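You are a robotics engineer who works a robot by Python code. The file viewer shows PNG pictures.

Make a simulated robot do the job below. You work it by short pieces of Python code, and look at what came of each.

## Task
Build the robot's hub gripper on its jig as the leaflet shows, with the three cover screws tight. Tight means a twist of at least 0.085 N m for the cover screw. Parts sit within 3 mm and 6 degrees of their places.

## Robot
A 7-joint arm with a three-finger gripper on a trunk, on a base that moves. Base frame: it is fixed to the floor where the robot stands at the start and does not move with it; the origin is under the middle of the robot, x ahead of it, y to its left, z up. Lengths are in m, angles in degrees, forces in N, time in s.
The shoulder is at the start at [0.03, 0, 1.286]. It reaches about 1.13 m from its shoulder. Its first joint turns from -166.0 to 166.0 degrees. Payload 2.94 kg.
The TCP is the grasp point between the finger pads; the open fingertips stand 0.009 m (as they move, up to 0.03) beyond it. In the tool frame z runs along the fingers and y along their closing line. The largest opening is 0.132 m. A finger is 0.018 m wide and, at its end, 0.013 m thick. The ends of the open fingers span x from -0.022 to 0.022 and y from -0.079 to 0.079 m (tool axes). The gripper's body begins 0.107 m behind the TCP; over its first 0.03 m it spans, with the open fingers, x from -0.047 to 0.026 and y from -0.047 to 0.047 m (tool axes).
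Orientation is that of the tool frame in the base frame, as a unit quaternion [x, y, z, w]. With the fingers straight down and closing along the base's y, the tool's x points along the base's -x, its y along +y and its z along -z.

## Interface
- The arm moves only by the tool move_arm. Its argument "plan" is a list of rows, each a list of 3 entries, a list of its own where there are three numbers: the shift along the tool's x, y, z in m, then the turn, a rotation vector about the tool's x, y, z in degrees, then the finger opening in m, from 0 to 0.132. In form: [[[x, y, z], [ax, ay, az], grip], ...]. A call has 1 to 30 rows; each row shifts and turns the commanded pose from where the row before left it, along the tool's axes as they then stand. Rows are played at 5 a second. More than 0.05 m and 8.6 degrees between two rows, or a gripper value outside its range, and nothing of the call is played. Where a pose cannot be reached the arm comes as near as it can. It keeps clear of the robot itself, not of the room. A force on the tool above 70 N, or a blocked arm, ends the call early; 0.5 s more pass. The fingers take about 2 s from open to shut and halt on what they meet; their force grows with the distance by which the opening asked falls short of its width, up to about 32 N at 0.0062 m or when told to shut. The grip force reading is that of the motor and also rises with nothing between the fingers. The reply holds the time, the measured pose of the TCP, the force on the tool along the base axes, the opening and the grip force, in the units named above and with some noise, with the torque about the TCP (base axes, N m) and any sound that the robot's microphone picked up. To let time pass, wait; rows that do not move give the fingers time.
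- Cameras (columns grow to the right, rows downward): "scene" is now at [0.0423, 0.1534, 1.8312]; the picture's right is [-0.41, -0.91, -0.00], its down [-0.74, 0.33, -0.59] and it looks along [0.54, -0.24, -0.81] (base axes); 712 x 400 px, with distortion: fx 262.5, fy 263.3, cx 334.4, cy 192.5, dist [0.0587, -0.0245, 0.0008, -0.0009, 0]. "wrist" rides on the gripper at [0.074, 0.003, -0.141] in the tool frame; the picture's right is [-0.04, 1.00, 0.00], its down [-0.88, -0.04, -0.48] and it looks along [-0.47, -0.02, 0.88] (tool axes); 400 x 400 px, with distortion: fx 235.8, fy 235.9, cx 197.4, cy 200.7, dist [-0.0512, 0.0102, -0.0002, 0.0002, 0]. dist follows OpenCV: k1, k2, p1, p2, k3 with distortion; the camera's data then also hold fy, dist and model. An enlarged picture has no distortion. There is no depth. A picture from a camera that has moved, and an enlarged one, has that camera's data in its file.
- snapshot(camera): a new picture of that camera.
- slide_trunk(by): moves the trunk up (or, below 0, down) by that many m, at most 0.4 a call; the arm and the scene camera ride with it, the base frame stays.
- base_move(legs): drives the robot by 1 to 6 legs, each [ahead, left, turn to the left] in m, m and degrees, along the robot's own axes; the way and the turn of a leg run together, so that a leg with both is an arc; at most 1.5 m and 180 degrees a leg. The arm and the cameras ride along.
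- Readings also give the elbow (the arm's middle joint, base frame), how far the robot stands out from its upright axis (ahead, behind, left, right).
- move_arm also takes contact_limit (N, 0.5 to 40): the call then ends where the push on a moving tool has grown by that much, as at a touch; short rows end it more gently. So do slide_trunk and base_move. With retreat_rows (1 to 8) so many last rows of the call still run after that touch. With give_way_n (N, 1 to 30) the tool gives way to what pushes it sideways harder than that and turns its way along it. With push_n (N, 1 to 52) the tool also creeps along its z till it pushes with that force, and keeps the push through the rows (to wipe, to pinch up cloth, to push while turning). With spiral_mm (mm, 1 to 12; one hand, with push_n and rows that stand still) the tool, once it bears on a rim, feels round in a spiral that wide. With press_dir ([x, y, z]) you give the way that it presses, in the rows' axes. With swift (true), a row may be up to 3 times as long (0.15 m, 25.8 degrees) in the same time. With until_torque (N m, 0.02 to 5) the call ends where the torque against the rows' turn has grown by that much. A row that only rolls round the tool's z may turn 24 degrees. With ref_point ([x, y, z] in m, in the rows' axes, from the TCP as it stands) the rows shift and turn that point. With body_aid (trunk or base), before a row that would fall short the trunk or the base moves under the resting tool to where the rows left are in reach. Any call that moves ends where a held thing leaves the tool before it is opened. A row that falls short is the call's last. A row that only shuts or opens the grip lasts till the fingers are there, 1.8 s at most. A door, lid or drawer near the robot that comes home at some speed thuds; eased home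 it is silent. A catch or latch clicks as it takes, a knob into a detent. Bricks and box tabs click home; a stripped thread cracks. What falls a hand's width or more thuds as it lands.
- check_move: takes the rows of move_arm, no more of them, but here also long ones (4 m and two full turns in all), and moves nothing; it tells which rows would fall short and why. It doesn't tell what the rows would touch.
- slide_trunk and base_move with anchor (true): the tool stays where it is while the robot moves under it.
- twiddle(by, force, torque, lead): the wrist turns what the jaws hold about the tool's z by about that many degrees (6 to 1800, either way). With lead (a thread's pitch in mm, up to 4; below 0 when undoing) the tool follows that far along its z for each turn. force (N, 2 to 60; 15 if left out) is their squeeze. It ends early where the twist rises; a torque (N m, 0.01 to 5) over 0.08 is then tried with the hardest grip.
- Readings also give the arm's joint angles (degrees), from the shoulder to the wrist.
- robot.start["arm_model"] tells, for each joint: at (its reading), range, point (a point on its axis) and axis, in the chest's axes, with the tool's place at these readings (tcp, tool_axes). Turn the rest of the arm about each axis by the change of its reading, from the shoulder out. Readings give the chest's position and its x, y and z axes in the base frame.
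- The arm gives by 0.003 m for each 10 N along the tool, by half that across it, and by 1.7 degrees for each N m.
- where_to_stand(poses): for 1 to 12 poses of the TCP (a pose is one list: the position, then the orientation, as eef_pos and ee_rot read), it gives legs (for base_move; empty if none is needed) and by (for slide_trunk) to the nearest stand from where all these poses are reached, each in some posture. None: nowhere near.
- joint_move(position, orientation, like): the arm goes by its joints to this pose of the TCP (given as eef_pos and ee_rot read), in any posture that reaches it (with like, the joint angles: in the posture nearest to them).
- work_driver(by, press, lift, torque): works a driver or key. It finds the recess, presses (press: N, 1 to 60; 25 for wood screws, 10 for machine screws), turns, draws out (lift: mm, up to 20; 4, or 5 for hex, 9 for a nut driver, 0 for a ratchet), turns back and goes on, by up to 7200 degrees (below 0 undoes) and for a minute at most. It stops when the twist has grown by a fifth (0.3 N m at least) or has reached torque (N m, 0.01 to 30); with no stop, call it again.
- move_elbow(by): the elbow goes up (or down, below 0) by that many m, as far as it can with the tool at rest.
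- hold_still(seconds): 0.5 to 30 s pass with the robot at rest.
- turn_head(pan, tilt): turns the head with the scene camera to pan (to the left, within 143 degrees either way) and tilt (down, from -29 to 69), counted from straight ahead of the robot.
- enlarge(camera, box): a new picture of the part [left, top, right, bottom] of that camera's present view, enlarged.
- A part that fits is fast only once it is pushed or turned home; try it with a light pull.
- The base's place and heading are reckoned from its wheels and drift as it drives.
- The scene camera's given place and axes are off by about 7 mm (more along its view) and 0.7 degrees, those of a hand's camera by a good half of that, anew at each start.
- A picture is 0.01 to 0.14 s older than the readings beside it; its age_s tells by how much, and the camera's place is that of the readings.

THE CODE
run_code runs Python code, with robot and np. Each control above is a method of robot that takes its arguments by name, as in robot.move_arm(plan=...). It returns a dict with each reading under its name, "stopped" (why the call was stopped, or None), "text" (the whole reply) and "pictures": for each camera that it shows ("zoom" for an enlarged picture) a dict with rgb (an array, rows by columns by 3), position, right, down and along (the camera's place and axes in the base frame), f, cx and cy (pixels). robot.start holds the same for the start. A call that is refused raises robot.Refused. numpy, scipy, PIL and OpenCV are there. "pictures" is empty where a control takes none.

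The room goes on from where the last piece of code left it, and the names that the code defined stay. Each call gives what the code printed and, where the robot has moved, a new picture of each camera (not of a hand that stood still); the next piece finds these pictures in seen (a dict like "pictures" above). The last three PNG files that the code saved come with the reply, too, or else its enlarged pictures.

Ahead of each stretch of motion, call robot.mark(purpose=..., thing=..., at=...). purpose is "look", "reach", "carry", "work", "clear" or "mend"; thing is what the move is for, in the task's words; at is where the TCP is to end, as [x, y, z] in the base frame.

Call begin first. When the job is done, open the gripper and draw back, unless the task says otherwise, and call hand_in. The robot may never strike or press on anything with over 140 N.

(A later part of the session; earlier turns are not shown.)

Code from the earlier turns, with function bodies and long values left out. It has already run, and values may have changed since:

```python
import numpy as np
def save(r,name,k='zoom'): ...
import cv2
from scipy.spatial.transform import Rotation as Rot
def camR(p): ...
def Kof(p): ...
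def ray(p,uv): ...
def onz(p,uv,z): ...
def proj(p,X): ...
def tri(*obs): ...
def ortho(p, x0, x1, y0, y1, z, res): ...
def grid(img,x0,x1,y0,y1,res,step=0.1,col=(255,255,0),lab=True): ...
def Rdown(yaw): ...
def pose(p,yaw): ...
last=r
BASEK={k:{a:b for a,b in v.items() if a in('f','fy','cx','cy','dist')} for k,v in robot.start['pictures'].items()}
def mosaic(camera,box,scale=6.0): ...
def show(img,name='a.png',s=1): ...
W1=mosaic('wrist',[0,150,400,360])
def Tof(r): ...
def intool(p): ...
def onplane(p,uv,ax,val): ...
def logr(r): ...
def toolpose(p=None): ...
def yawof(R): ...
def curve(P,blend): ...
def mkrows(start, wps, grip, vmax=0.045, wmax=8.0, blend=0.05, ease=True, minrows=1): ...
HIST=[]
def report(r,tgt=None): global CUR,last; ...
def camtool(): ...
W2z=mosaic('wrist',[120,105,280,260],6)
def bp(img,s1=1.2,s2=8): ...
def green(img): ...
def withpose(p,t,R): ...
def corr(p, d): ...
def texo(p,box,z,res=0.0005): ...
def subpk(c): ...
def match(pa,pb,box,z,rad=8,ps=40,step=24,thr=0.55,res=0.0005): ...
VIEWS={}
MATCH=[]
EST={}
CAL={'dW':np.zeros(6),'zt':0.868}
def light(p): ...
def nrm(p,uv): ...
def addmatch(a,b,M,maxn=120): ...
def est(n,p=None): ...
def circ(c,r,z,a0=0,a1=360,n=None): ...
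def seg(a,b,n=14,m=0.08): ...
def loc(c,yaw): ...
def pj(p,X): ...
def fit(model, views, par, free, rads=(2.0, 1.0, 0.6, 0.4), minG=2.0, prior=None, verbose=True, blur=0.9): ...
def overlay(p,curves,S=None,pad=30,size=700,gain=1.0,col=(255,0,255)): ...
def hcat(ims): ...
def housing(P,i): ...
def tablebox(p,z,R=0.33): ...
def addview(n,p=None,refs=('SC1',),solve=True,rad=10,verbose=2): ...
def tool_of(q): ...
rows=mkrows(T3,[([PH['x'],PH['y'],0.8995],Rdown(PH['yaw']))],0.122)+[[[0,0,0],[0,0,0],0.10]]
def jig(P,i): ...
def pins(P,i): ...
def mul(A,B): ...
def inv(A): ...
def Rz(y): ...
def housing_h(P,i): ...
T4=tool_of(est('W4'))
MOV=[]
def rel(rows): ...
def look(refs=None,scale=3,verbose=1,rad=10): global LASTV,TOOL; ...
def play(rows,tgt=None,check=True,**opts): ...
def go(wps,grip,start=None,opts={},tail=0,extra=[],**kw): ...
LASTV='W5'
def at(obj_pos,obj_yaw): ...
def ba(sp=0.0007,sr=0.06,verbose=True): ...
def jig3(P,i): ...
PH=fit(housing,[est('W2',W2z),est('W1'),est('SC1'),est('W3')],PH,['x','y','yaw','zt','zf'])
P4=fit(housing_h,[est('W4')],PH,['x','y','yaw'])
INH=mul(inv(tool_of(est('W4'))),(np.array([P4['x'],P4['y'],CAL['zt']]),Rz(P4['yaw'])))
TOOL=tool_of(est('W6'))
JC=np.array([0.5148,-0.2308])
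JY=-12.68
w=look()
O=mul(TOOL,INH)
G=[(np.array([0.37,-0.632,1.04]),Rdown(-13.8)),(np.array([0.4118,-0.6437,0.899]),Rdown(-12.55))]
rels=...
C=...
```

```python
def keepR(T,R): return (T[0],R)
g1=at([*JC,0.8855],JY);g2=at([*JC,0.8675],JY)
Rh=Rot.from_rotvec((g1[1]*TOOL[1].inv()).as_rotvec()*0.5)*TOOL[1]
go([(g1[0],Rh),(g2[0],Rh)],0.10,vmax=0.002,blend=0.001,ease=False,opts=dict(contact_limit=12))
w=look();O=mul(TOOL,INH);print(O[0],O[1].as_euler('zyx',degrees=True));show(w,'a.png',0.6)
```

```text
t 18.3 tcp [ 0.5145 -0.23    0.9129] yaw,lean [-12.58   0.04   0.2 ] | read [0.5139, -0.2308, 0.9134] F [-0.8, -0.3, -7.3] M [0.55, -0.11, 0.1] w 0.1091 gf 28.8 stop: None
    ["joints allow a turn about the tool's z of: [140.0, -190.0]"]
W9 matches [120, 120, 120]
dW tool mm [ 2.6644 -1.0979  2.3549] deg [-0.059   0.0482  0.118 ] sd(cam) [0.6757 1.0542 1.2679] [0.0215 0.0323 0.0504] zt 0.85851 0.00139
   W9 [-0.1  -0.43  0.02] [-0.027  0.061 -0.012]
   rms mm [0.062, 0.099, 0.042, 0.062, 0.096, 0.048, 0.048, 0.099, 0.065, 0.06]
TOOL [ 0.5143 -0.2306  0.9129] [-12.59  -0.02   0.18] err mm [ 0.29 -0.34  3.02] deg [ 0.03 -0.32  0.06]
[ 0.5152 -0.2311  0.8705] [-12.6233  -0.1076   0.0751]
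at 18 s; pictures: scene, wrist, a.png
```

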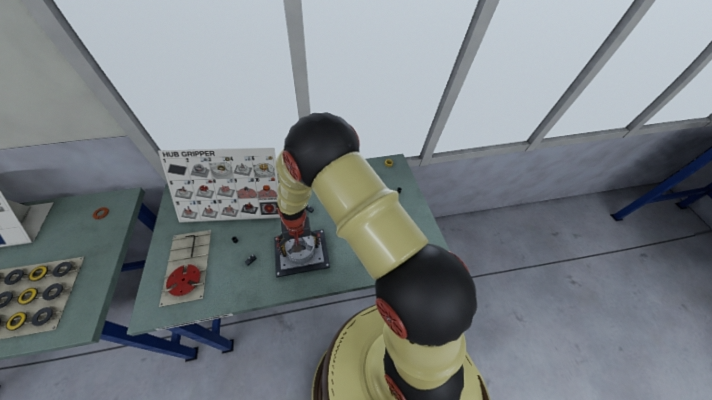

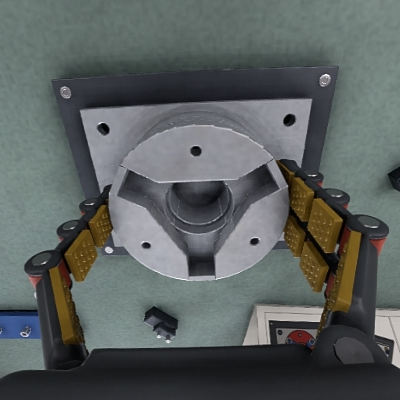

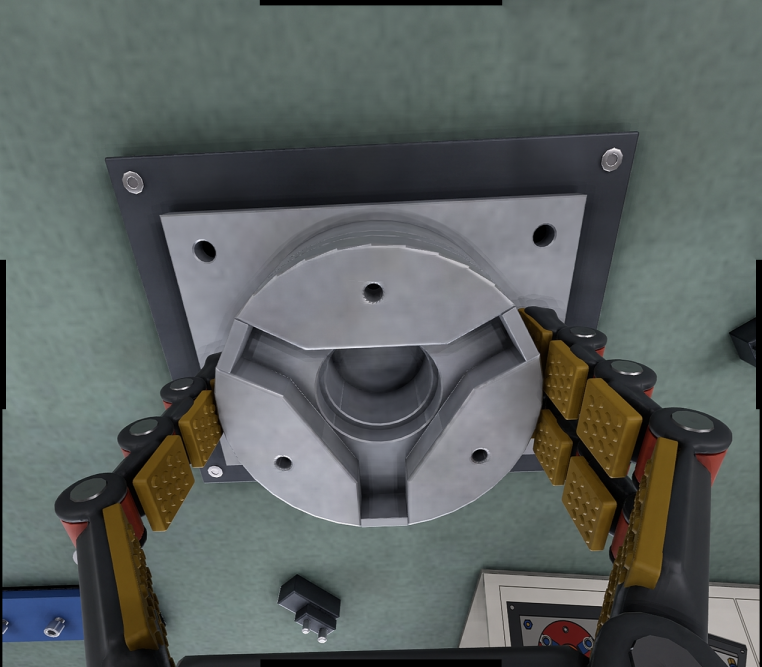

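```python
PH=fit(housing,[est('W2',W2z),est('W1'),est('SC1'),est('W3')],PH,['x','y','yaw','zt','zf'])
VV=[est('W2',W2z),est('W3'),est('SC1'),est('W1')]
w3=VV[1];c=(PH['x'],PH['y'])
def centred(p,uv_l,uv_r,uv_far):
    best=None
    for z in np.arange(0.86,0.92,0.0002):
        X=onz(p,[uv_l,uv_r,uv_far],z);r=np.linalg.norm(X[:,:2]-c,axis=1)
        if best is None or r.std()<best[0]: best=(r.std(),z,r.mean(),PH['zt']-z)
    return np.round(best,4)
print('cbore',centred(w3,(524,632),(735,625),(633,730)),'bore',centred(w3,(538,615),(721,610),(632,699)),'floor',centred(w3,(553,590),(700,583),(630,647)))
L=loc(c,PH['yaw'])
def toloc(X,c=c,yaw=PH['yaw']): return Rz(-yaw).apply(np.atleast_2d(X)-[c[0],c[1],0])
print(toloc(onz(w3,[(503,571),(745,559),(598,795),(678,792),(601,868),(680,865),(601,856),(679,854),(467,650),(789,636)],PH['zt'])))
def crop(p,X,half=0.04,size=450,gain=1.3):
    u=pj(p,np.atleast_2d(X))[0];h=half/np.linalg.norm(X-p['position'])*p['f'];S=size/(2*h)
    M=np.array([[S,0,-(u[0]-h)*S],[0,S,-(u[1]-h)*S]]);im=cv2.warpAffine(p['rgb'],M,(size,size),flags=cv2.INTER_CUBIC)
    q=dict(p);q.update(rgb=(255*(im/255.)**(1/gain)).astype(np.uint8),f=p['f']*S,cx=(p['cx']-(u[0]-h))*S,cy=(p['cy']-(u[1]-h))*S);return q
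sc=est('SC1');zt=CAL['zt']
PARTS={'yspring':((1526,136),0.008),'piston':((1361,153),0.008),'washer':((1565,430),0.006),'jawA':((1443,230),0.008),'jawB':((1049,410),0.008),'jawC':((704,712),0.008),'sspring':((1235,450),0.008),'cap':((1392,709),0.01),'fA':((1803,727),0.008),'fB':((1236,290),0.008),'fC':((1007,310),0.008),'slA':((1587,299),0.012),'slB':((1152,201),0.012),'slC':((611,592),0.012),'cover':((317,820),0.02),'rack':((1335,358),0.012)}
POS={k:onz(sc,uv,zt+h) for k,(uv,h) in PARTS.items()}
for k in POS: print(k,POS[k])
show(np.vstack([hcat([crop(est(n),POS[k]+[0,0,0.01*(k=='piston')],0.045)['rgb'] for n in('SC1','W2','W5')]) for k in('yspring','piston')]),'a.png')
```

```text
{'x': 0.41201, 'y': -0.64324, 'yaw': -12.5, 'zt': 0.91672, 'zf': 0.86774} n 1243 / 1309 med px 0.33
cbore [0.0003 0.9038 0.0231 0.0129] bore [0.0003 0.8936 0.0212 0.0231] floor [0.0004 0.871  0.0192 0.0457]
[[-0.0238 -0.0224  0.9167]
 [-0.0239  0.0229  0.9167]
 [ 0.0312 -0.0084  0.9167]
 [ 0.0313  0.0095  0.9167]
 [ 0.0537 -0.0093  0.9167]
 [ 0.0537  0.0095  0.9167]
 [ 0.0498 -0.0091  0.9167]
 [ 0.0501  0.0093  0.9167]
 [-0.0073 -0.0318  0.9167]
 [-0.0071  0.032   0.9167]]
yspring [ 0.7906 -0.784   0.8665]
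piston [ 0.8274 -0.649   0.8665]
washer [ 0.528  -0.6643  0.8645]
jawA [ 0.7277 -0.6718  0.8665]
jawB [ 0.6896 -0.3265  0.8665]
jawC [ 0.5586 -0.0454  0.8665]
sspring [ 0.6051 -0.4373  0.8665]
cap [ 0.3866 -0.4506  0.8685]
fA [ 0.2735 -0.6864  0.8665]
fB [ 0.7372 -0.4964  0.8665]
fC [ 0.7881 -0.3279  0.8665]
slA [ 0.6211 -0.7383  0.8705]
slB [ 0.8433 -0.4696  0.8705]
slC [ 0.6649 -0.0071  0.8705]
cover [0.5762 0.1832 0.8785]
rack [ 0.6471 -0.537   0.8705]
at 18 s; pictures: a.png
```

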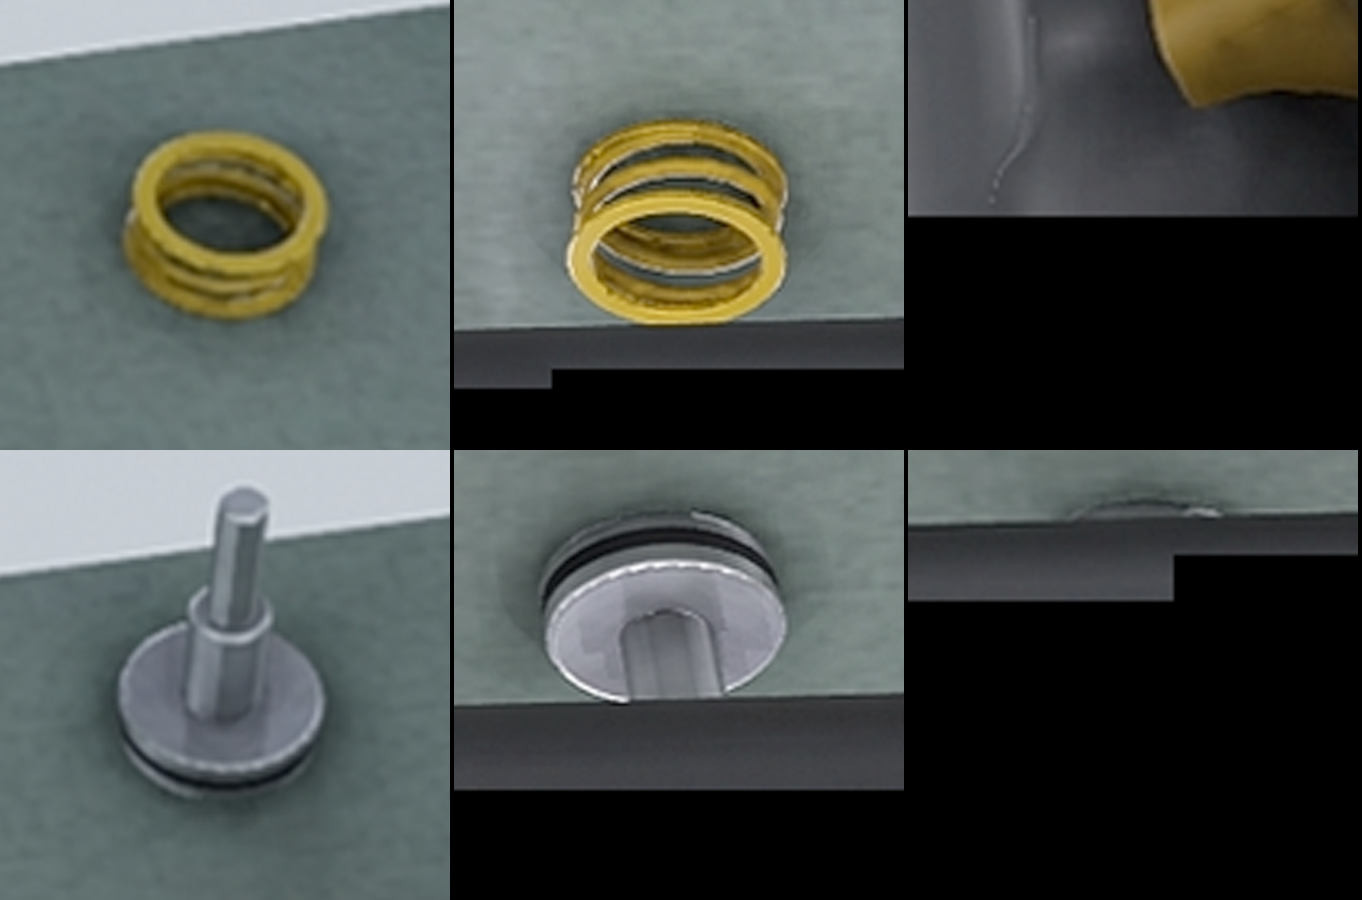

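```python
def viewang(p,c): return np.degrees(np.arctan2(p['position'][1]-c[1],p['position'][0]-c[0]))
def sil(p,c,r,z0,z1,n=8):
    a=np.radians(viewang(p,c));d=np.hypot(*(np.array(p['position'][:2])-np.array(c[:2])));b=np.arccos(min(r/d,1))
    return [seg([c[0]+r*np.cos(a+s*b),c[1]+r*np.sin(a+s*b),z0],[c[0]+r*np.cos(a+s*b),c[1]+r*np.sin(a+s*b),z1],n) for s in(1,-1)]
def ringmodel(VV):
    def m(P,i):
        c=(P['x'],P['y']);a=viewang(VV[i],c)
        C=[circ(c,P['R'],P['z']),circ(c,P['R'],P['z0'],a-70,a+70,16)]
        if 'r' in P: C.append(circ(c,P['r'],P['z']))
        return C
    return m
VV=[est('SC1'),est('W2')];zt=CAL['zt']
YS=fit(ringmodel(VV),VV,dict(x=0.7906,y=-0.784,R=0.0195,r=0.015,z=zt+0.017,z0=zt),['x','y','R','r','z'],rads=(3,2,1))
def piston(VV):
    def m(P,i):
        c=(P['x'],P['y']);a=viewang(VV[i],c)
        C=[circ(c,P['R'],P['z'],a-150,a+150) if i!=1 else circ(c,P['R'],P['z'],a-100,a+100),circ(c,P['R'],P['z0'],a-70,a+70,16)]
        if i!=1: C+=[circ(c,P['r1'],P['z1'],a-110,a+110),circ(c,P['r2'],P['z2'])]+sil(VV[i],c,P['r2'],P['z1']+0.008,P['z2']-0.002)
        C+=sil(VV[i],c,P['r1'],P['z']+0.002,P['z']+(0.02 if i!=1 else 0.012))
        return C
    return m
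PS=fit(piston(VV),VV,dict(x=0.8265,y=-0.648,R=0.0205,z=zt+0.010,z0=zt,r1=0.008,z1=zt+0.036,r2=0.005,z2=zt+0.072),['x','y','R','z','r1','z1','r2','z2'],rads=(3,2,1))
show(np.vstack([hcat([overlay(crop(p,np.array([YS['x'],YS['y'],YS['z']])),ringmodel(VV)(YS,i),S=1.0,pad=90)[:400,:400] for i,p in enumerate(VV)]),]),'a.png')
show(hcat([overlay(p,piston(VV)(PS,i),size=500,pad=10) for i,p in enumerate(VV)]),'b.png')
for yaw in(-30,):
    print(robot.check_move(plan=mkrows(TOOL,[([0.515,-0.231,1.0],Rdown(-12.6)),([YS['x'],YS['y'],1.0],Rdown(yaw)),([YS['x'],YS['y'],0.90],Rdown(yaw))],0.06))['text'])
print('bench corner',onz(est('W2'),(215/0.75,167/0.75),zt))
```

```text
{'x': 0.7914, 'y': -0.7849, 'R': 0.01696, 'r': 0.01651, 'z': 0.87389} n 306 / 308 med px 0.85
{'x': 0.83035, 'y': -0.65013, 'R': 0.02032, 'z': 0.86725, 'r1': 0.00815, 'z1': 0.8911, 'r2': 0.00473, 'z2': 0.92056} n 235 / 237 med px 0.35
would fall short: row 17, 19 (row 17: the arm is stretched; short by 0.027 m and 0.0 degrees; no clear posture reaches the last pose from here; it does with the base 0.1 m ahead and 0.0 to the left; it does with the tool turned by [8.0, -29.0, 0.0] degrees about the base axes; with body_aid the robot looks for a place from which the rows are in reach)
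bench corner [ 0.2239 -0.7527  0.8585]
at 18 s; pictures: scene, wrist, a.png, b.png
```

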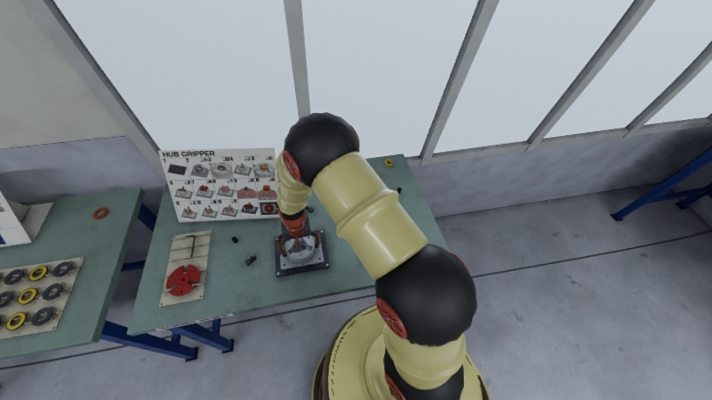

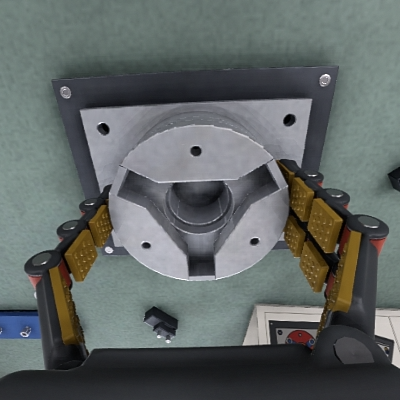

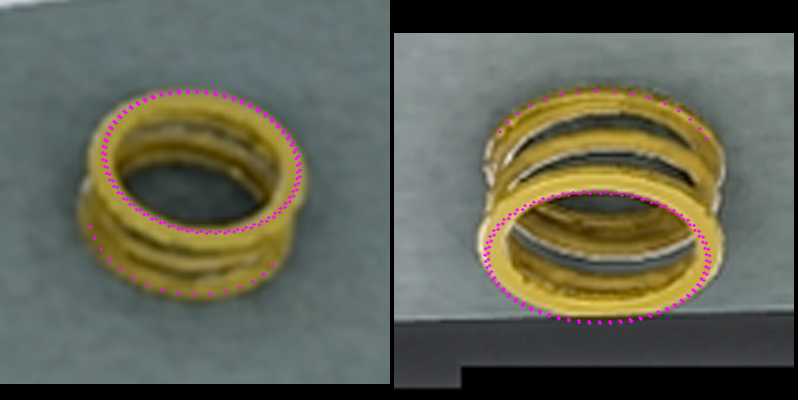

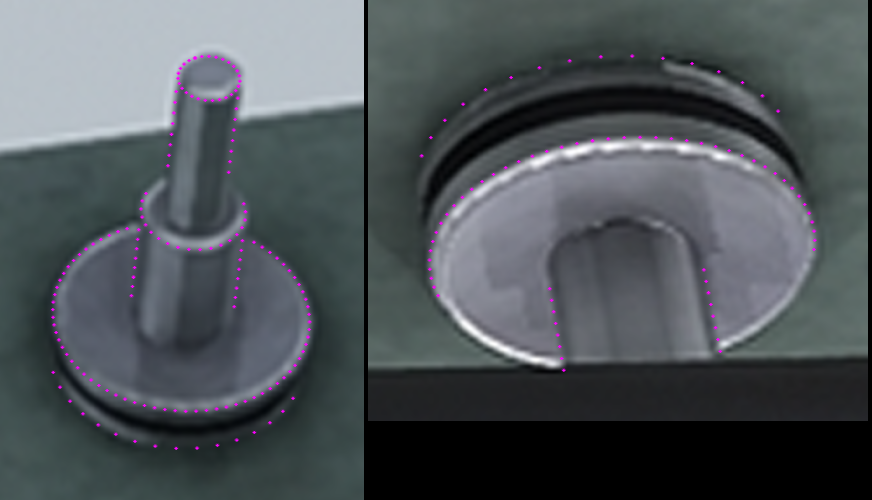

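```python
from scipy.sparse import lil_matrix
SEG={n:0 for n in VIEWS};CAL['seg']=np.zeros(3);CURSEG=[0]
def segT(p,s):
    R=Rot.from_rotvec([0,0,s[2]]).as_matrix();c=np.array([0.05,-0.36,0]);return R@(np.array(p['position'])-c)+c+[s[0],s[1],0],R@camR(p)
def ba(sp=0.0007,sr=0.06,verbose=True):
    names=list(VIEWS);ix={n:i for i,n in enumerate(names)};N=len(names)
    T0=np.array([VIEWS[n]['position'] for n in names]);M0=np.array([camR(VIEWS[n]) for n in names]);isw=np.array([VIEWS[n]['cam']=='wrist' for n in names]);sg=np.array([SEG.get(n,CURSEG[0]) for n in names])>0
    ia=np.concatenate([[ix[m[0]]]*len(m[2]) for m in MATCH]);ib=np.concatenate([[ix[m[1]]]*len(m[2]) for m in MATCH]);na=np.vstack([m[2] for m in MATCH]);nb=np.vstack([m[3] for m in MATCH])
    S=np.where(isw[:,None],np.r_[[sp]*3,[np.radians(sr)]*3],np.r_[[0.01]*3,[np.radians(1.0)]*3]);Rc=camtool()[1].as_matrix();c=np.array([0.05,-0.36,0])
    def poses(x):
        T,M=T0.copy(),M0.copy();R=Rot.from_rotvec([0,0,x[9]]).as_matrix()
        T[sg]=(T[sg]-c)@R.T+c+[x[7],x[8],0];M[sg]=R@M[sg]
        T[isw]+=M[isw]@x[:3];M[isw]=M[isw]@Rot.from_rotvec(x[3:6]).as_matrix()
        D=x[10:].reshape(-1,6);return T+np.einsum('nij,nj->ni',M,D[:,:3]),M@Rot.from_rotvec(D[:,3:]).as_matrix()
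    def f(x):
        T,M=poses(x);XX=[]
        for i,n in((ia,na),(ib,nb)):
            d=np.einsum('nij,nj->ni',M[i],n);XX.append(T[i,:2]+d[:,:2]*((x[6]-T[i,2])/d[:,2])[:,None])
        return np.concatenate([((XX[0]-XX[1])/0.00015).ravel(),(x[10:].reshape(-1,6)/S).ravel(),x[:3]/0.003,x[3:6]/np.radians(0.45),x[7:10]/[0.003,0.003,0.005],(Rc@x[:3]-CAL['tprior'][0])/CAL['tprior'][1]])
    x=np.r_[CAL['dW'],CAL['zt'],CAL['seg'],np.concatenate([CAL.get(('d',n),np.zeros(6)) for n in names])];nm=2*len(ia)
    for it in range(4):
        r=f(x);J=np.zeros((len(r),len(x)))
        for k in range(len(x)): x2=x.copy();x2[k]+=1e-7;J[:,k]=(f(x2)-r)/1e-7
        w=np.ones(len(r))
        if it: w[:nm]=1/(1+(r[:nm]/3)**2)
        Hh=J.T@(J*w[:,None]);dx=-np.linalg.solve(Hh,J.T@(w*r));x=x+dx
        if it and abs(dx).max()<2e-5: break
    CAL['dW']=x[:6];CAL['zt']=x[6];CAL['seg']=x[7:10];T,M=poses(x)
    for i,n in enumerate(names): EST[n]=(T[i],M[i]);CAL[('d',n)]=x[10:].reshape(-1,6)[i]
    if verbose:
        sd=np.sqrt(np.diag(np.linalg.inv(Hh)));r=f(x)[:nm].reshape(-1,2)
        print('dW tool mm',np.round(Rc@x[:3]*1e3,2),'deg',np.round(np.degrees(Rc@x[3:6]),3),'sd(cam)',np.round(sd[:3]*1e3,2),'zt',round(x[6],5),'seg',x[7:10])
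        for n in names[-verbose if verbose is not True else 0:]:
            d=CAL[('d',n)];Mx=M[ix[n]];print('  ',n,np.round(Mx@d[:3]*1e3,2),np.round(np.degrees(Mx@d[3:]),3),'rms',round(float(np.sqrt((r[ia==ix[n]]**2).mean())*0.15),3) if (ia==ix[n]).any() else None)
def addview(n,p=None,refs=('SC1',),solve=True,rad=10,verbose=2):
    if p is None: p=mosaic('wrist',[0,0,400,350],3)
    VIEWS[n]=p;SEG[n]=CURSEG[0];q=withpose(p,*segT(p,CAL['seg']*CURSEG[0]));q=corr(q,CAL['dW']);EST[n]=(q['position'],camR(q));out=[]
    for b in refs:
        M=match(est(n),est(b),tablebox(q,CAL['zt']),CAL['zt'],rad=rad,step=16 if q['position'][2]<1.12 else 24)
        out.append(addmatch(n,b,M))
    print(n,'matches',out)
    if solve: ba(verbose=verbose)
    return est(n)
ba(verbose=1);TOOL=tool_of(est(LASTV))
robot.mark(purpose='clear',thing='housing',at=[0.514,-0.231,0.98])
rows=[[[0,0,0],[0,0,0],0.128]]
play(rows)
robot.mark(purpose='reach',thing='yellow spring',at=[0.7914,-0.7849,0.90])
go([([0.5143,-0.2306,1.0],TOOL[1]),([0.56,-0.33,1.0],Rdown(-16)),([0.742,-0.748,0.975],Rdown(-31))],[0.128,0.128,0.055],blend=0.04)
r=robot.base_move(legs=[[0.045,-0.035,0]]);report(r);print(r['robot x, y, heading']);CURSEG[0]=1;MOV[-1]['after']='none'
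w=look(rad=18);show(w,'a.png')
```

```text
dW tool mm [ 2.67 -1.1   2.33] deg [-0.06   0.049  0.114] sd(cam) [0.67 1.03 1.25] zt 0.85854 seg [0. 0. 0.]
   W9 [-0.11 -0.42  0.05] [-0.027  0.061 -0.012] rms 0.077
t 20.1 tcp [ 0.5144 -0.2299  0.9137] yaw,lean [-12.67  -0.15   0.04] | read [0.5135, -0.2307, 0.9122] F [0.2, 0.1, -0.2] M [-0.03, 0.02, -0.01] w 0.1281 gf 0.1 stop: None
    ['mean force: [-0.22, -0.03, -3.48]', "joints allow a turn about the tool's z of: [140.0, -190.0]"]
t 24.5 tcp [ 0.7401 -0.7491  0.9714] yaw,lean [-31.24  -0.15  -0.15] | read [0.7395, -0.7492, 0.9711] F [0.2, -0.1, 0.6] M [-0.02, 0.01, 0.01] w 0.0543 gf 0.0 stop: None
    ["joints allow a turn about the tool's z of: [170.0, -170.0]"]
t 26.1 tcp [ 0.7889 -0.7849  0.9703] yaw,lean [-31.15  -0.3    0.06] | read [0.7873, -0.785, 0.97] F [-0.4, 0.6, -0.2] M [0.01, -0.02, -0.01] w 0.0543 gf 0.0 stop: None
[0.0544, -0.3676, -0.3]
W10 matches [120, None, None]
dW tool mm [ 2.7  -1.13  2.34] deg [-0.061  0.047  0.116] sd(cam) [0.67 1.03 1.25] zt 0.85857 seg [-0.0009  0.0015  0.0002]
   W10 [-0.05  0.08 -0.41] [-0.018 -0.028 -0.004] rms 0.067
TOOL [ 0.788  -0.7833  0.9699] [-31.14  -0.28   0.04]
at 26 s; pictures: scene, wrist, a.png
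```

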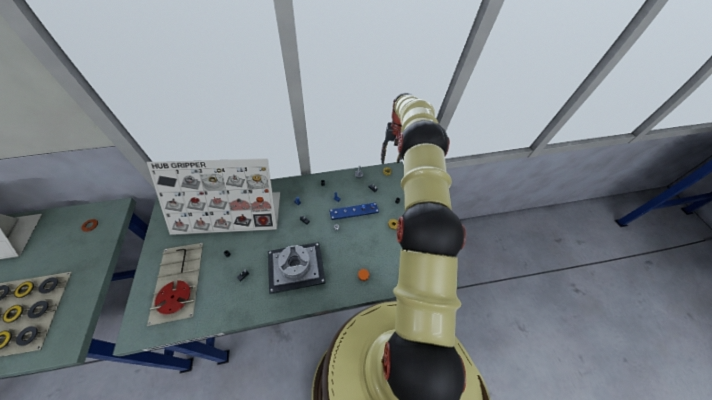

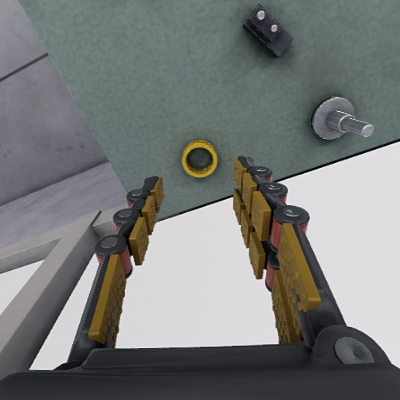

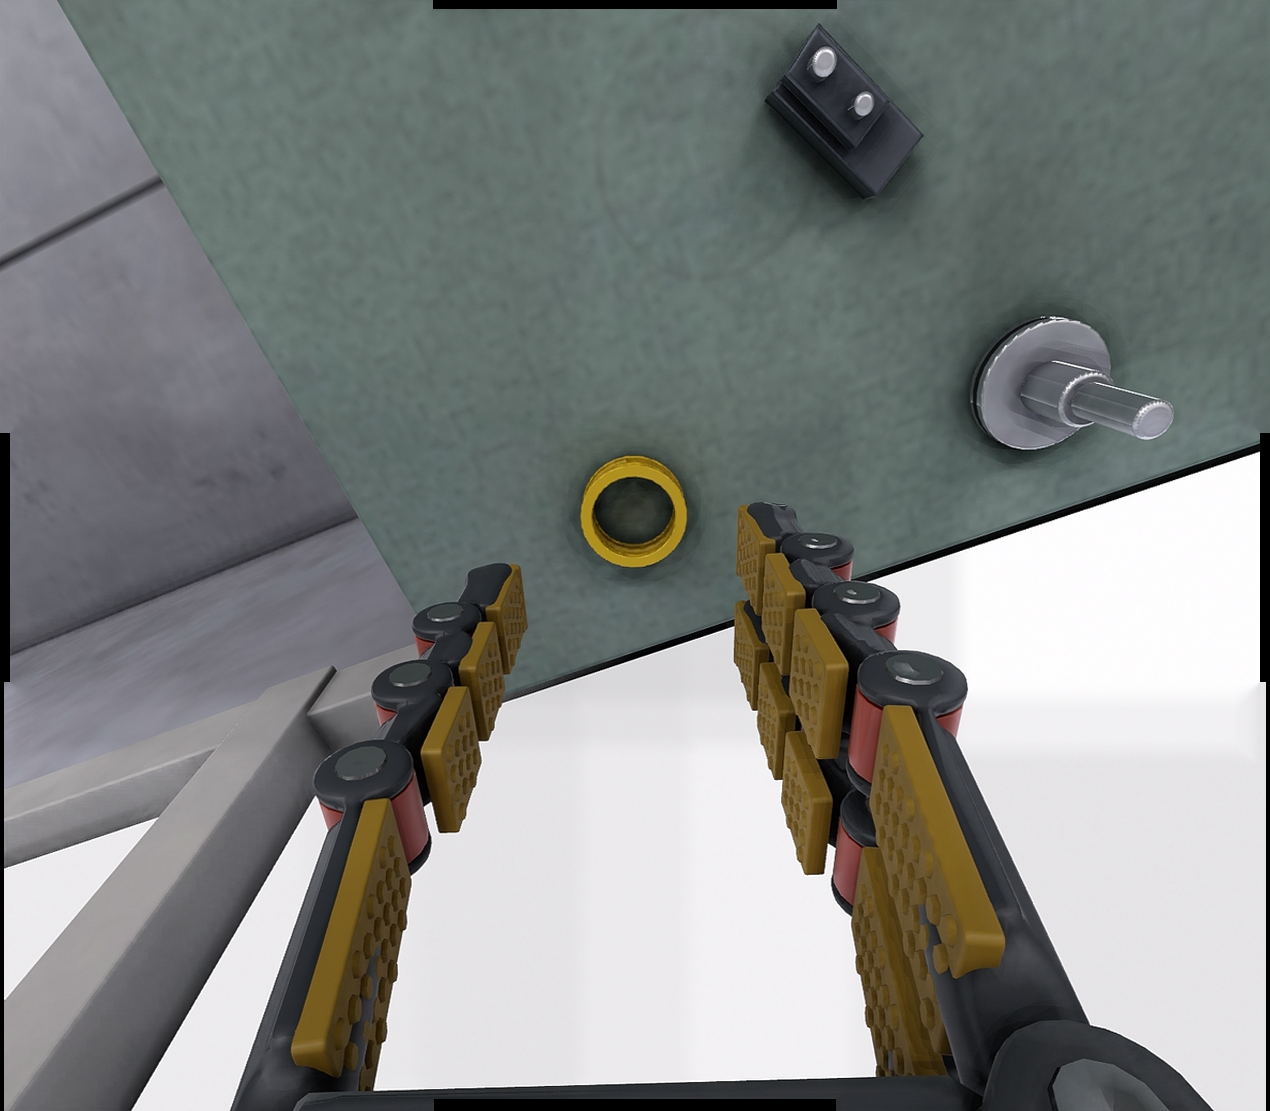

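```python
def zoomat(X,half=33,cam='wrist',n=None,scale=6):
    n=n or LASTV;q=dict(est(n));q.update(BASEK[cam]);u=proj(q,X)
    W,H=(400,400) if cam=='wrist' else (712,400)
    hx,hy=half if hasattr(half,'__len__') else (half,half)
    bx=[max(0,u[0]-hx),max(0,u[1]-hy),min(W,u[0]+hx),min(H,u[1]+hy)]
    return est(n,mosaic(cam,bx,scale))
zt=CAL['zt']
z=zoomat([0.7914,-0.785,0.87],(62,40))
VV=[z,est('SC1'),est('W2')]
YS=fit(ringmodel(VV),VV,dict(x=0.791,y=-0.7845,R=0.0186,r=0.0145,z=zt+0.016,z0=zt),['x','y','R','r','z'],rads=(1.5,1,0.6))
show(overlay(z,ringmodel(VV)(YS,0),S=1.5,pad=250),'a.png')
def camT():
    t,Rc=camtool();d=CAL['dW'];return t+Rc.apply(d[:3]),Rc*Rot.from_rotvec(d[3:])
def intool(p): return withpose(p,*camT())
ft=mosaic('wrist',[150,150,265,235],6);show(ft,'b.png',1.5);print({k:v for k,v in ft.items() if k in('f','cx','cy')})
SC2=mosaic('scene',[255,230,340,300]);show(SC2,'c.png',1.5)
```

```text
{'x': 0.79174, 'y': -0.78453, 'R': 0.01848, 'r': 0.01448, 'z': 0.87196} n 444 / 444 med px 0.27
{'f': 1414.8000000000002, 'cx': np.float64(285.0), 'cy': np.float64(306.0)}
at 26 s; pictures: a.png, b.png, c.png
```

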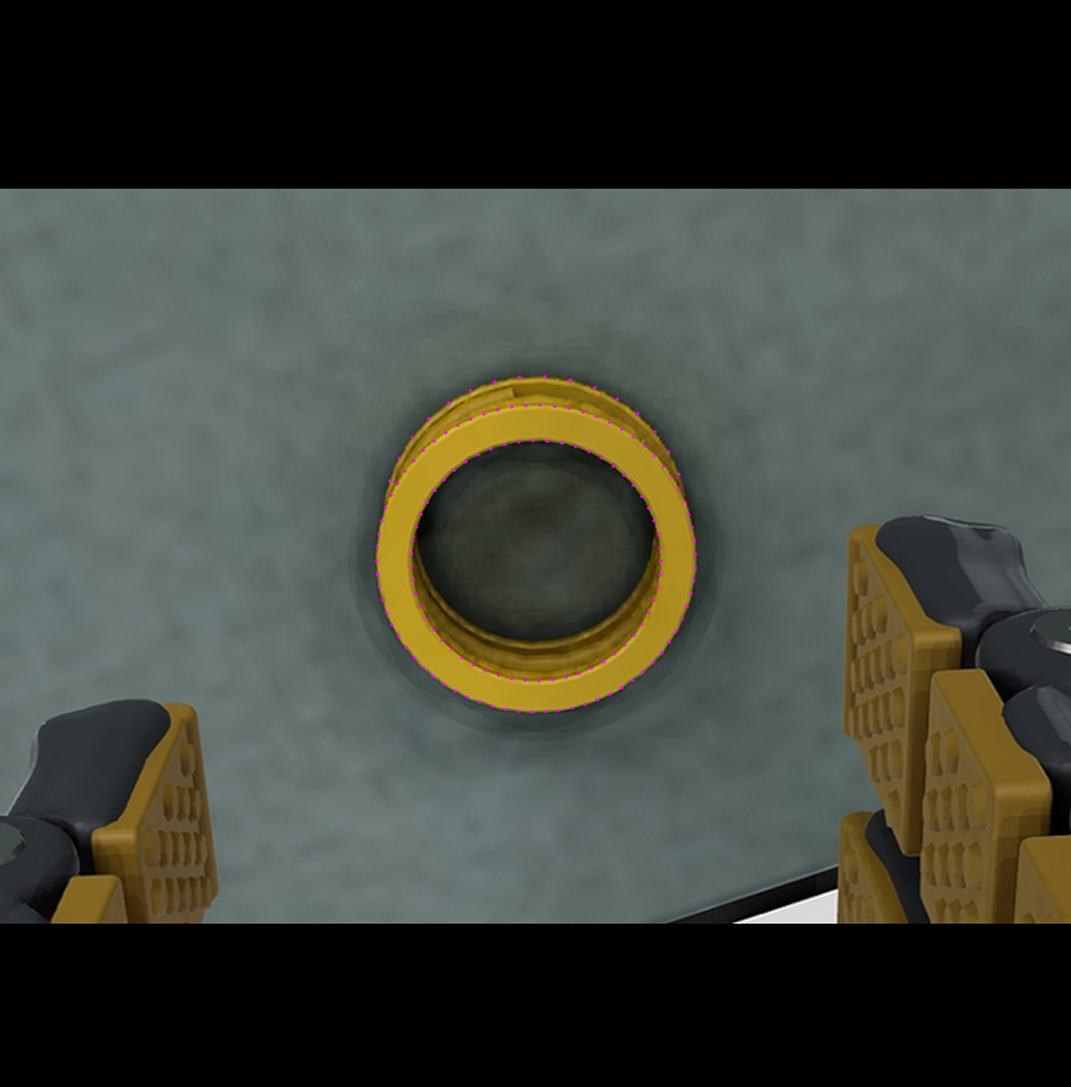

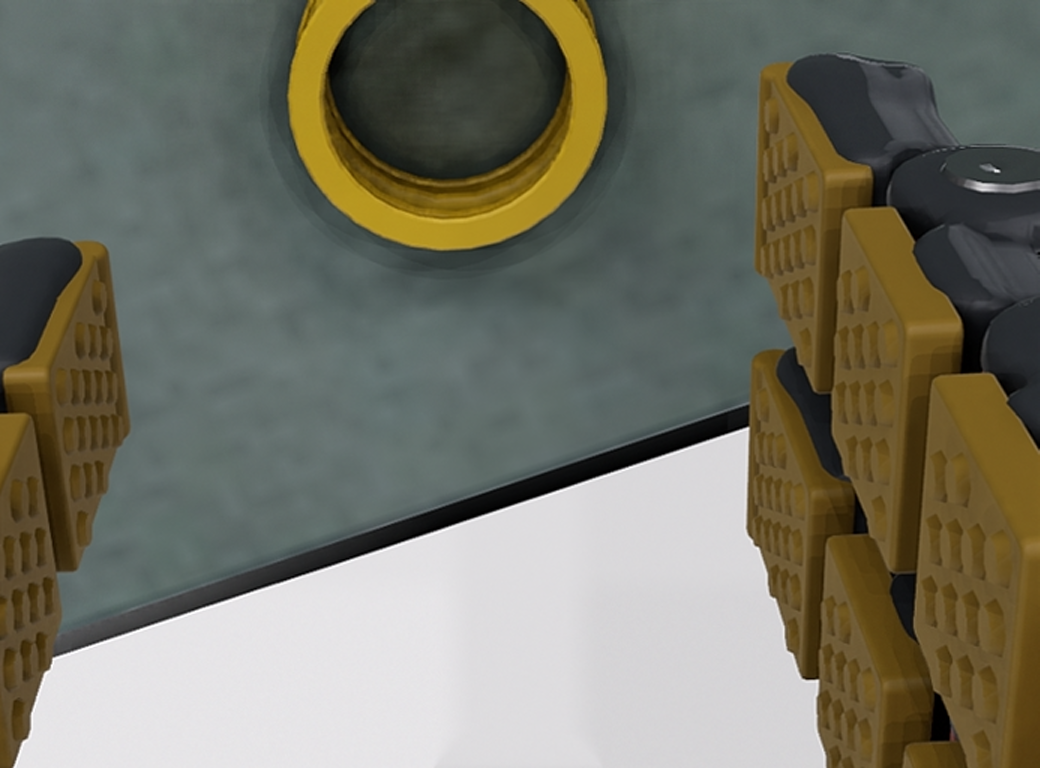

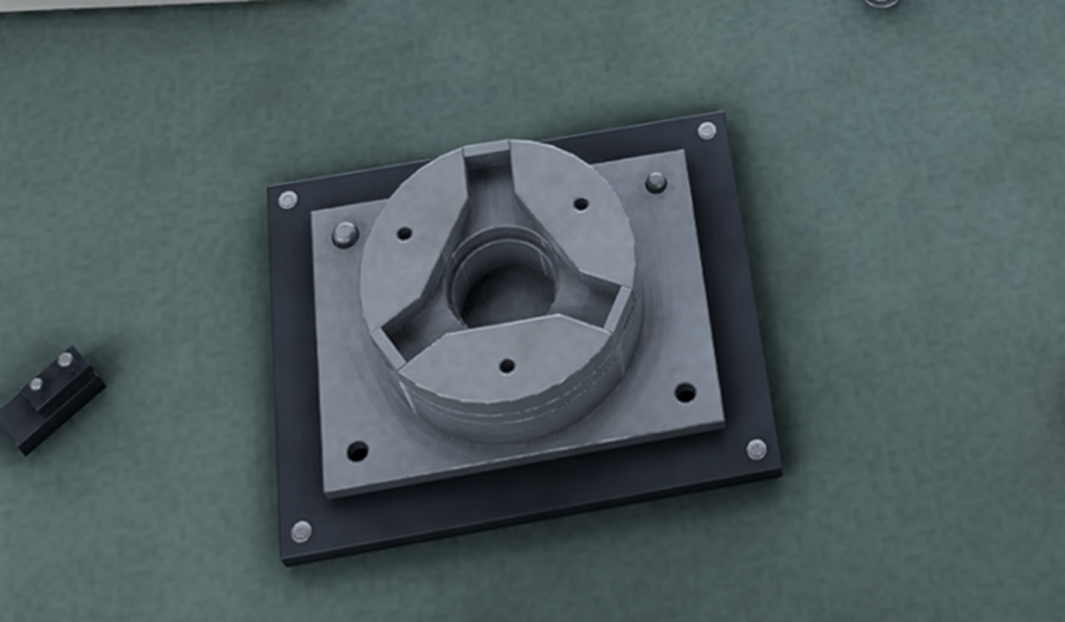

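```python
def tipfit(p,left,right,w):
    q=intool(p);out=[]
    for z in np.arange(0,0.04,0.0001):
        A=onplane(q,left,2,z);B=onplane(q,right,2,z);out.append((z,B[:,1].mean()-A[:,1].mean(),A,B))
    o=min(out,key=lambda o:abs(o[1]-w));print('w',w,'tip z',round(o[0],4),'left',o[2][:,:2].ravel(),'right',o[3][:,:2].ravel())
    o=min(out,key=lambda o:abs(o[3][0,0]-o[3][-1,0]-0.044));print('   by 44 mm span: z',round(o[0],4),'gap',round(o[1],4))
tipfit(ft,np.array([(106,243),(130,433)])/1.5,np.array([(762,64),(757,271),(753,352),(749,537)])/1.5,0.0543)
tipfit(W1,[(675,263),(707,400)],[(1855,103),(1828,258),(1816,313),(1796,451)],0.1319)
```

```text
w 0.0543 tip z 0.026 left [ 0.0092 -0.0275 -0.0087 -0.0275] right [ 0.0222  0.0267  0.0042  0.0268 -0.0033  0.0267 -0.0217  0.0269]
   by 44 mm span: z 0.0263 gap 0.0544
w 0.1319 tip z 0.0073 left [ 0.0084 -0.0661 -0.01   -0.0666] right [ 0.0216  0.0657  0.003   0.0656 -0.0041  0.0653 -0.0233  0.0656]
   by 44 mm span: z 0.0042 gap 0.1291
at 26 s; pictures: none, as the robot has not moved
```

```python
Rg=Rdown(-31);g=np.array([YS['x'],YS['y'],0.8937])
go([(g+[0,0,0.03],Rg),(g,Rg)],0.052,vmax=0.025,blend=0.02)
w=look();show(w,'a.png',0.6)
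```

```text
t 27.7 tcp [ 0.7898 -0.7852  0.8935] yaw,lean [-31.22   0.06   0.05] | read [0.7895, -0.7854, 0.8933] F [0.6, -0.4, 0.2] M [0.02, 0.0, 0.0] w 0.0521 gf 0.1 stop: None
    ["joints allow a turn about the tool's z of: [170.0, -170.0]"]
W11 matches [120, 120, None]
dW tool mm [ 2.7  -1.12  2.35] deg [-0.061  0.043  0.117] sd(cam) [0.67 1.03 1.25] zt 0.85846 seg [-0.0008  0.0014  0.0005]
   W11 [0.32 0.04 1.06] [-0.03  -0.038  0.02 ] rms 0.072
TOOL [ 0.7897 -0.7835  0.8947] [-31.18   0.1    0.02] err mm [-2.08  0.98  0.96] deg [ 0.02 -0.1  -0.18]
at 28 s; pictures: scene, wrist, a.png
```

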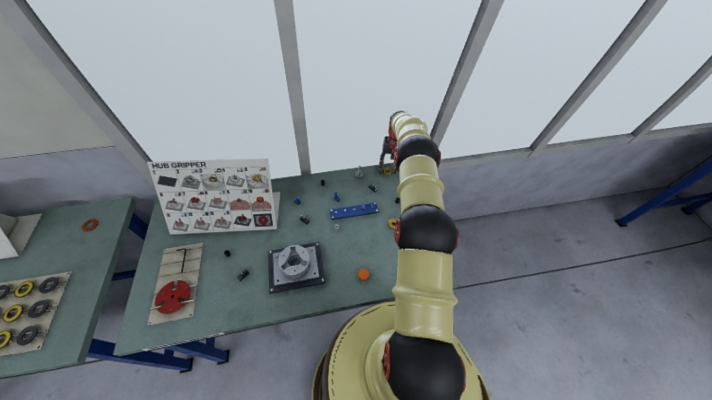

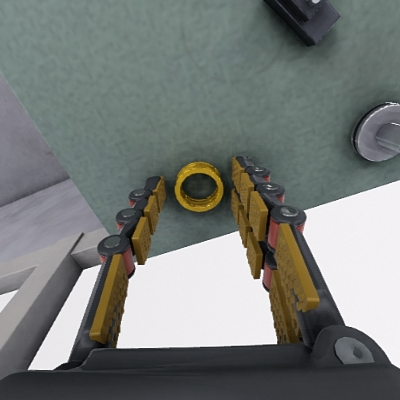

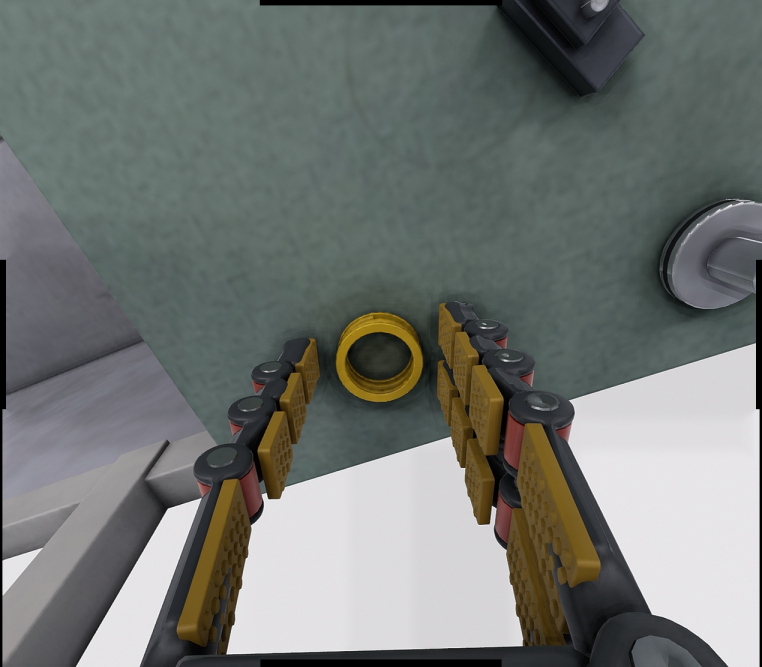

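```python
def shift(d,grip,T=None): return [(T or TOOL)[1].inv().apply(d).tolist(),[0,0,0],grip]
def still(grip): return [[0,0,0],[0,0,0],grip]
play([shift(g-TOOL[0],0.046),still(0.033)],(g,TOOL[1]))
w=look();z=zoomat(g-[0,0,0.025],(45,33))
YS2=fit(ringmodel([z]),[z],YS,['x','y','z'],rads=(2,1,0.6))
INH=mul(inv(TOOL),(np.array([YS2['x'],YS2['y'],CAL['zt']]),Rz(-31)));print('in hand',INH[0]);show(overlay(z,ringmodel([z])(YS2,0),S=1.6,pad=130),'a.png')
```

```text
t 28.5 tcp [ 0.7923 -0.7858  0.8936] yaw,lean [-31.21  -0.08   0.18] | read [0.7919, -0.7867, 0.8946] F [-0.3, 0.4, 0.3] M [-0.01, -0.01, -0.03] w 0.0364 gf 14.9 stop: None
    ["joints allow a turn about the tool's z of: [170.0, -170.0]"]
W12 matches [120, 120, 120]
dW tool mm [ 2.68 -1.13  2.34] deg [-0.059  0.044  0.117] sd(cam) [0.67 1.03 1.25] zt 0.8585 seg [-0.0006  0.0012  0.0004]
   W12 [ 0.46 -0.45 -0.07] [-0.023  0.017 -0.01 ] rms 0.064
TOOL [ 0.7923 -0.7848  0.8936] [-31.19  -0.1    0.16] err mm [ 0.6  -0.29 -0.14] deg [ 0.14  0.2  -0.02]
{'x': 0.79257, 'y': -0.78523, 'z': 0.87233} n 145 / 146 med px 0.63
in hand [-0.0005 -0.0003  0.0351]
at 29 s; pictures: scene, wrist, a.png
```

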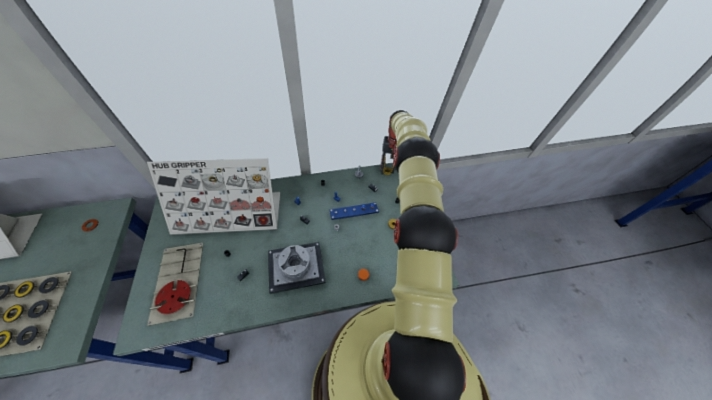

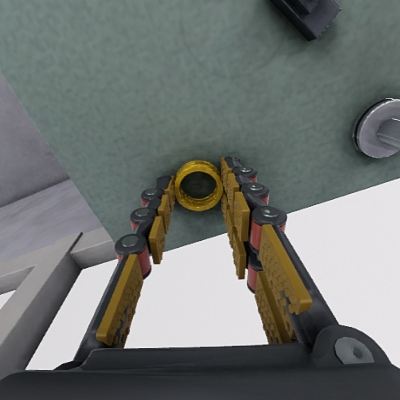

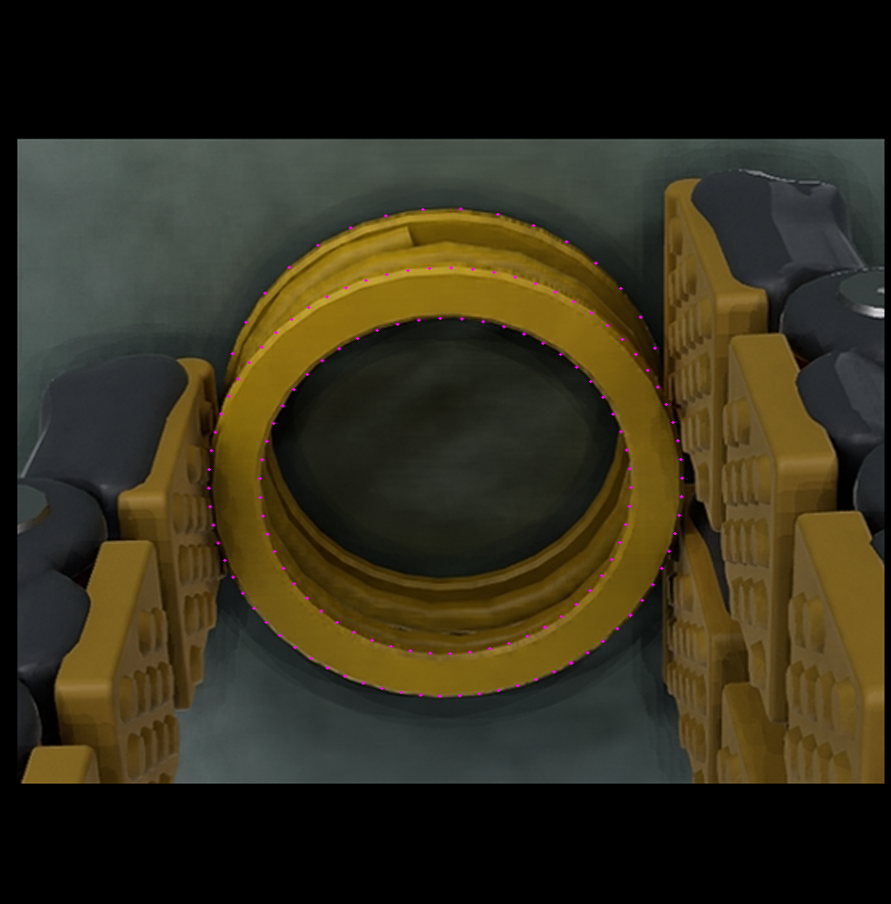

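```python
HC=np.array([0.5150,-0.2310]);HY=-12.65;HZ=0.9287
robot.mark(purpose='carry',thing='yellow spring',at=[0.515,-0.231,0.958])
go([(TOOL[0]+[-0.01,0.005,0.085],TOOL[1]),at([*HC,0.97],15),at([*HC,HZ+0.008],15)],0.033,blend=0.05)
w=look();show(w,'a.png')
```

```text
t 33.1 tcp [ 0.5145 -0.2329  0.9684] yaw,lean [14.77 -0.11 -0.02] | read [0.515, -0.2327, 0.9695] F [0.2, -0.4, -0.1] M [0.02, 0.01, -0.02] w 0.0364 gf 14.7 stop: None
    ["joints allow a turn about the tool's z of: [170.0, -170.0]"]
W13 matches [120, 120, 120]
dW tool mm [ 2.81 -1.16  2.34] deg [-0.058  0.046  0.118] sd(cam) [0.59 0.9  1.22] zt 0.85845 seg [-0.0005  0.0013  0.0002]
   W13 [ 0.03 -0.1   0.71] [-0.01   0.007 -0.04 ] rms 0.076
TOOL [ 0.514  -0.2317  0.969 ] [14.74 -0.12 -0.03] err mm [-0.57 -0.79 -2.72] deg [-0.07 -0.06 -0.07]
at 33 s; pictures: scene, wrist, a.png
```

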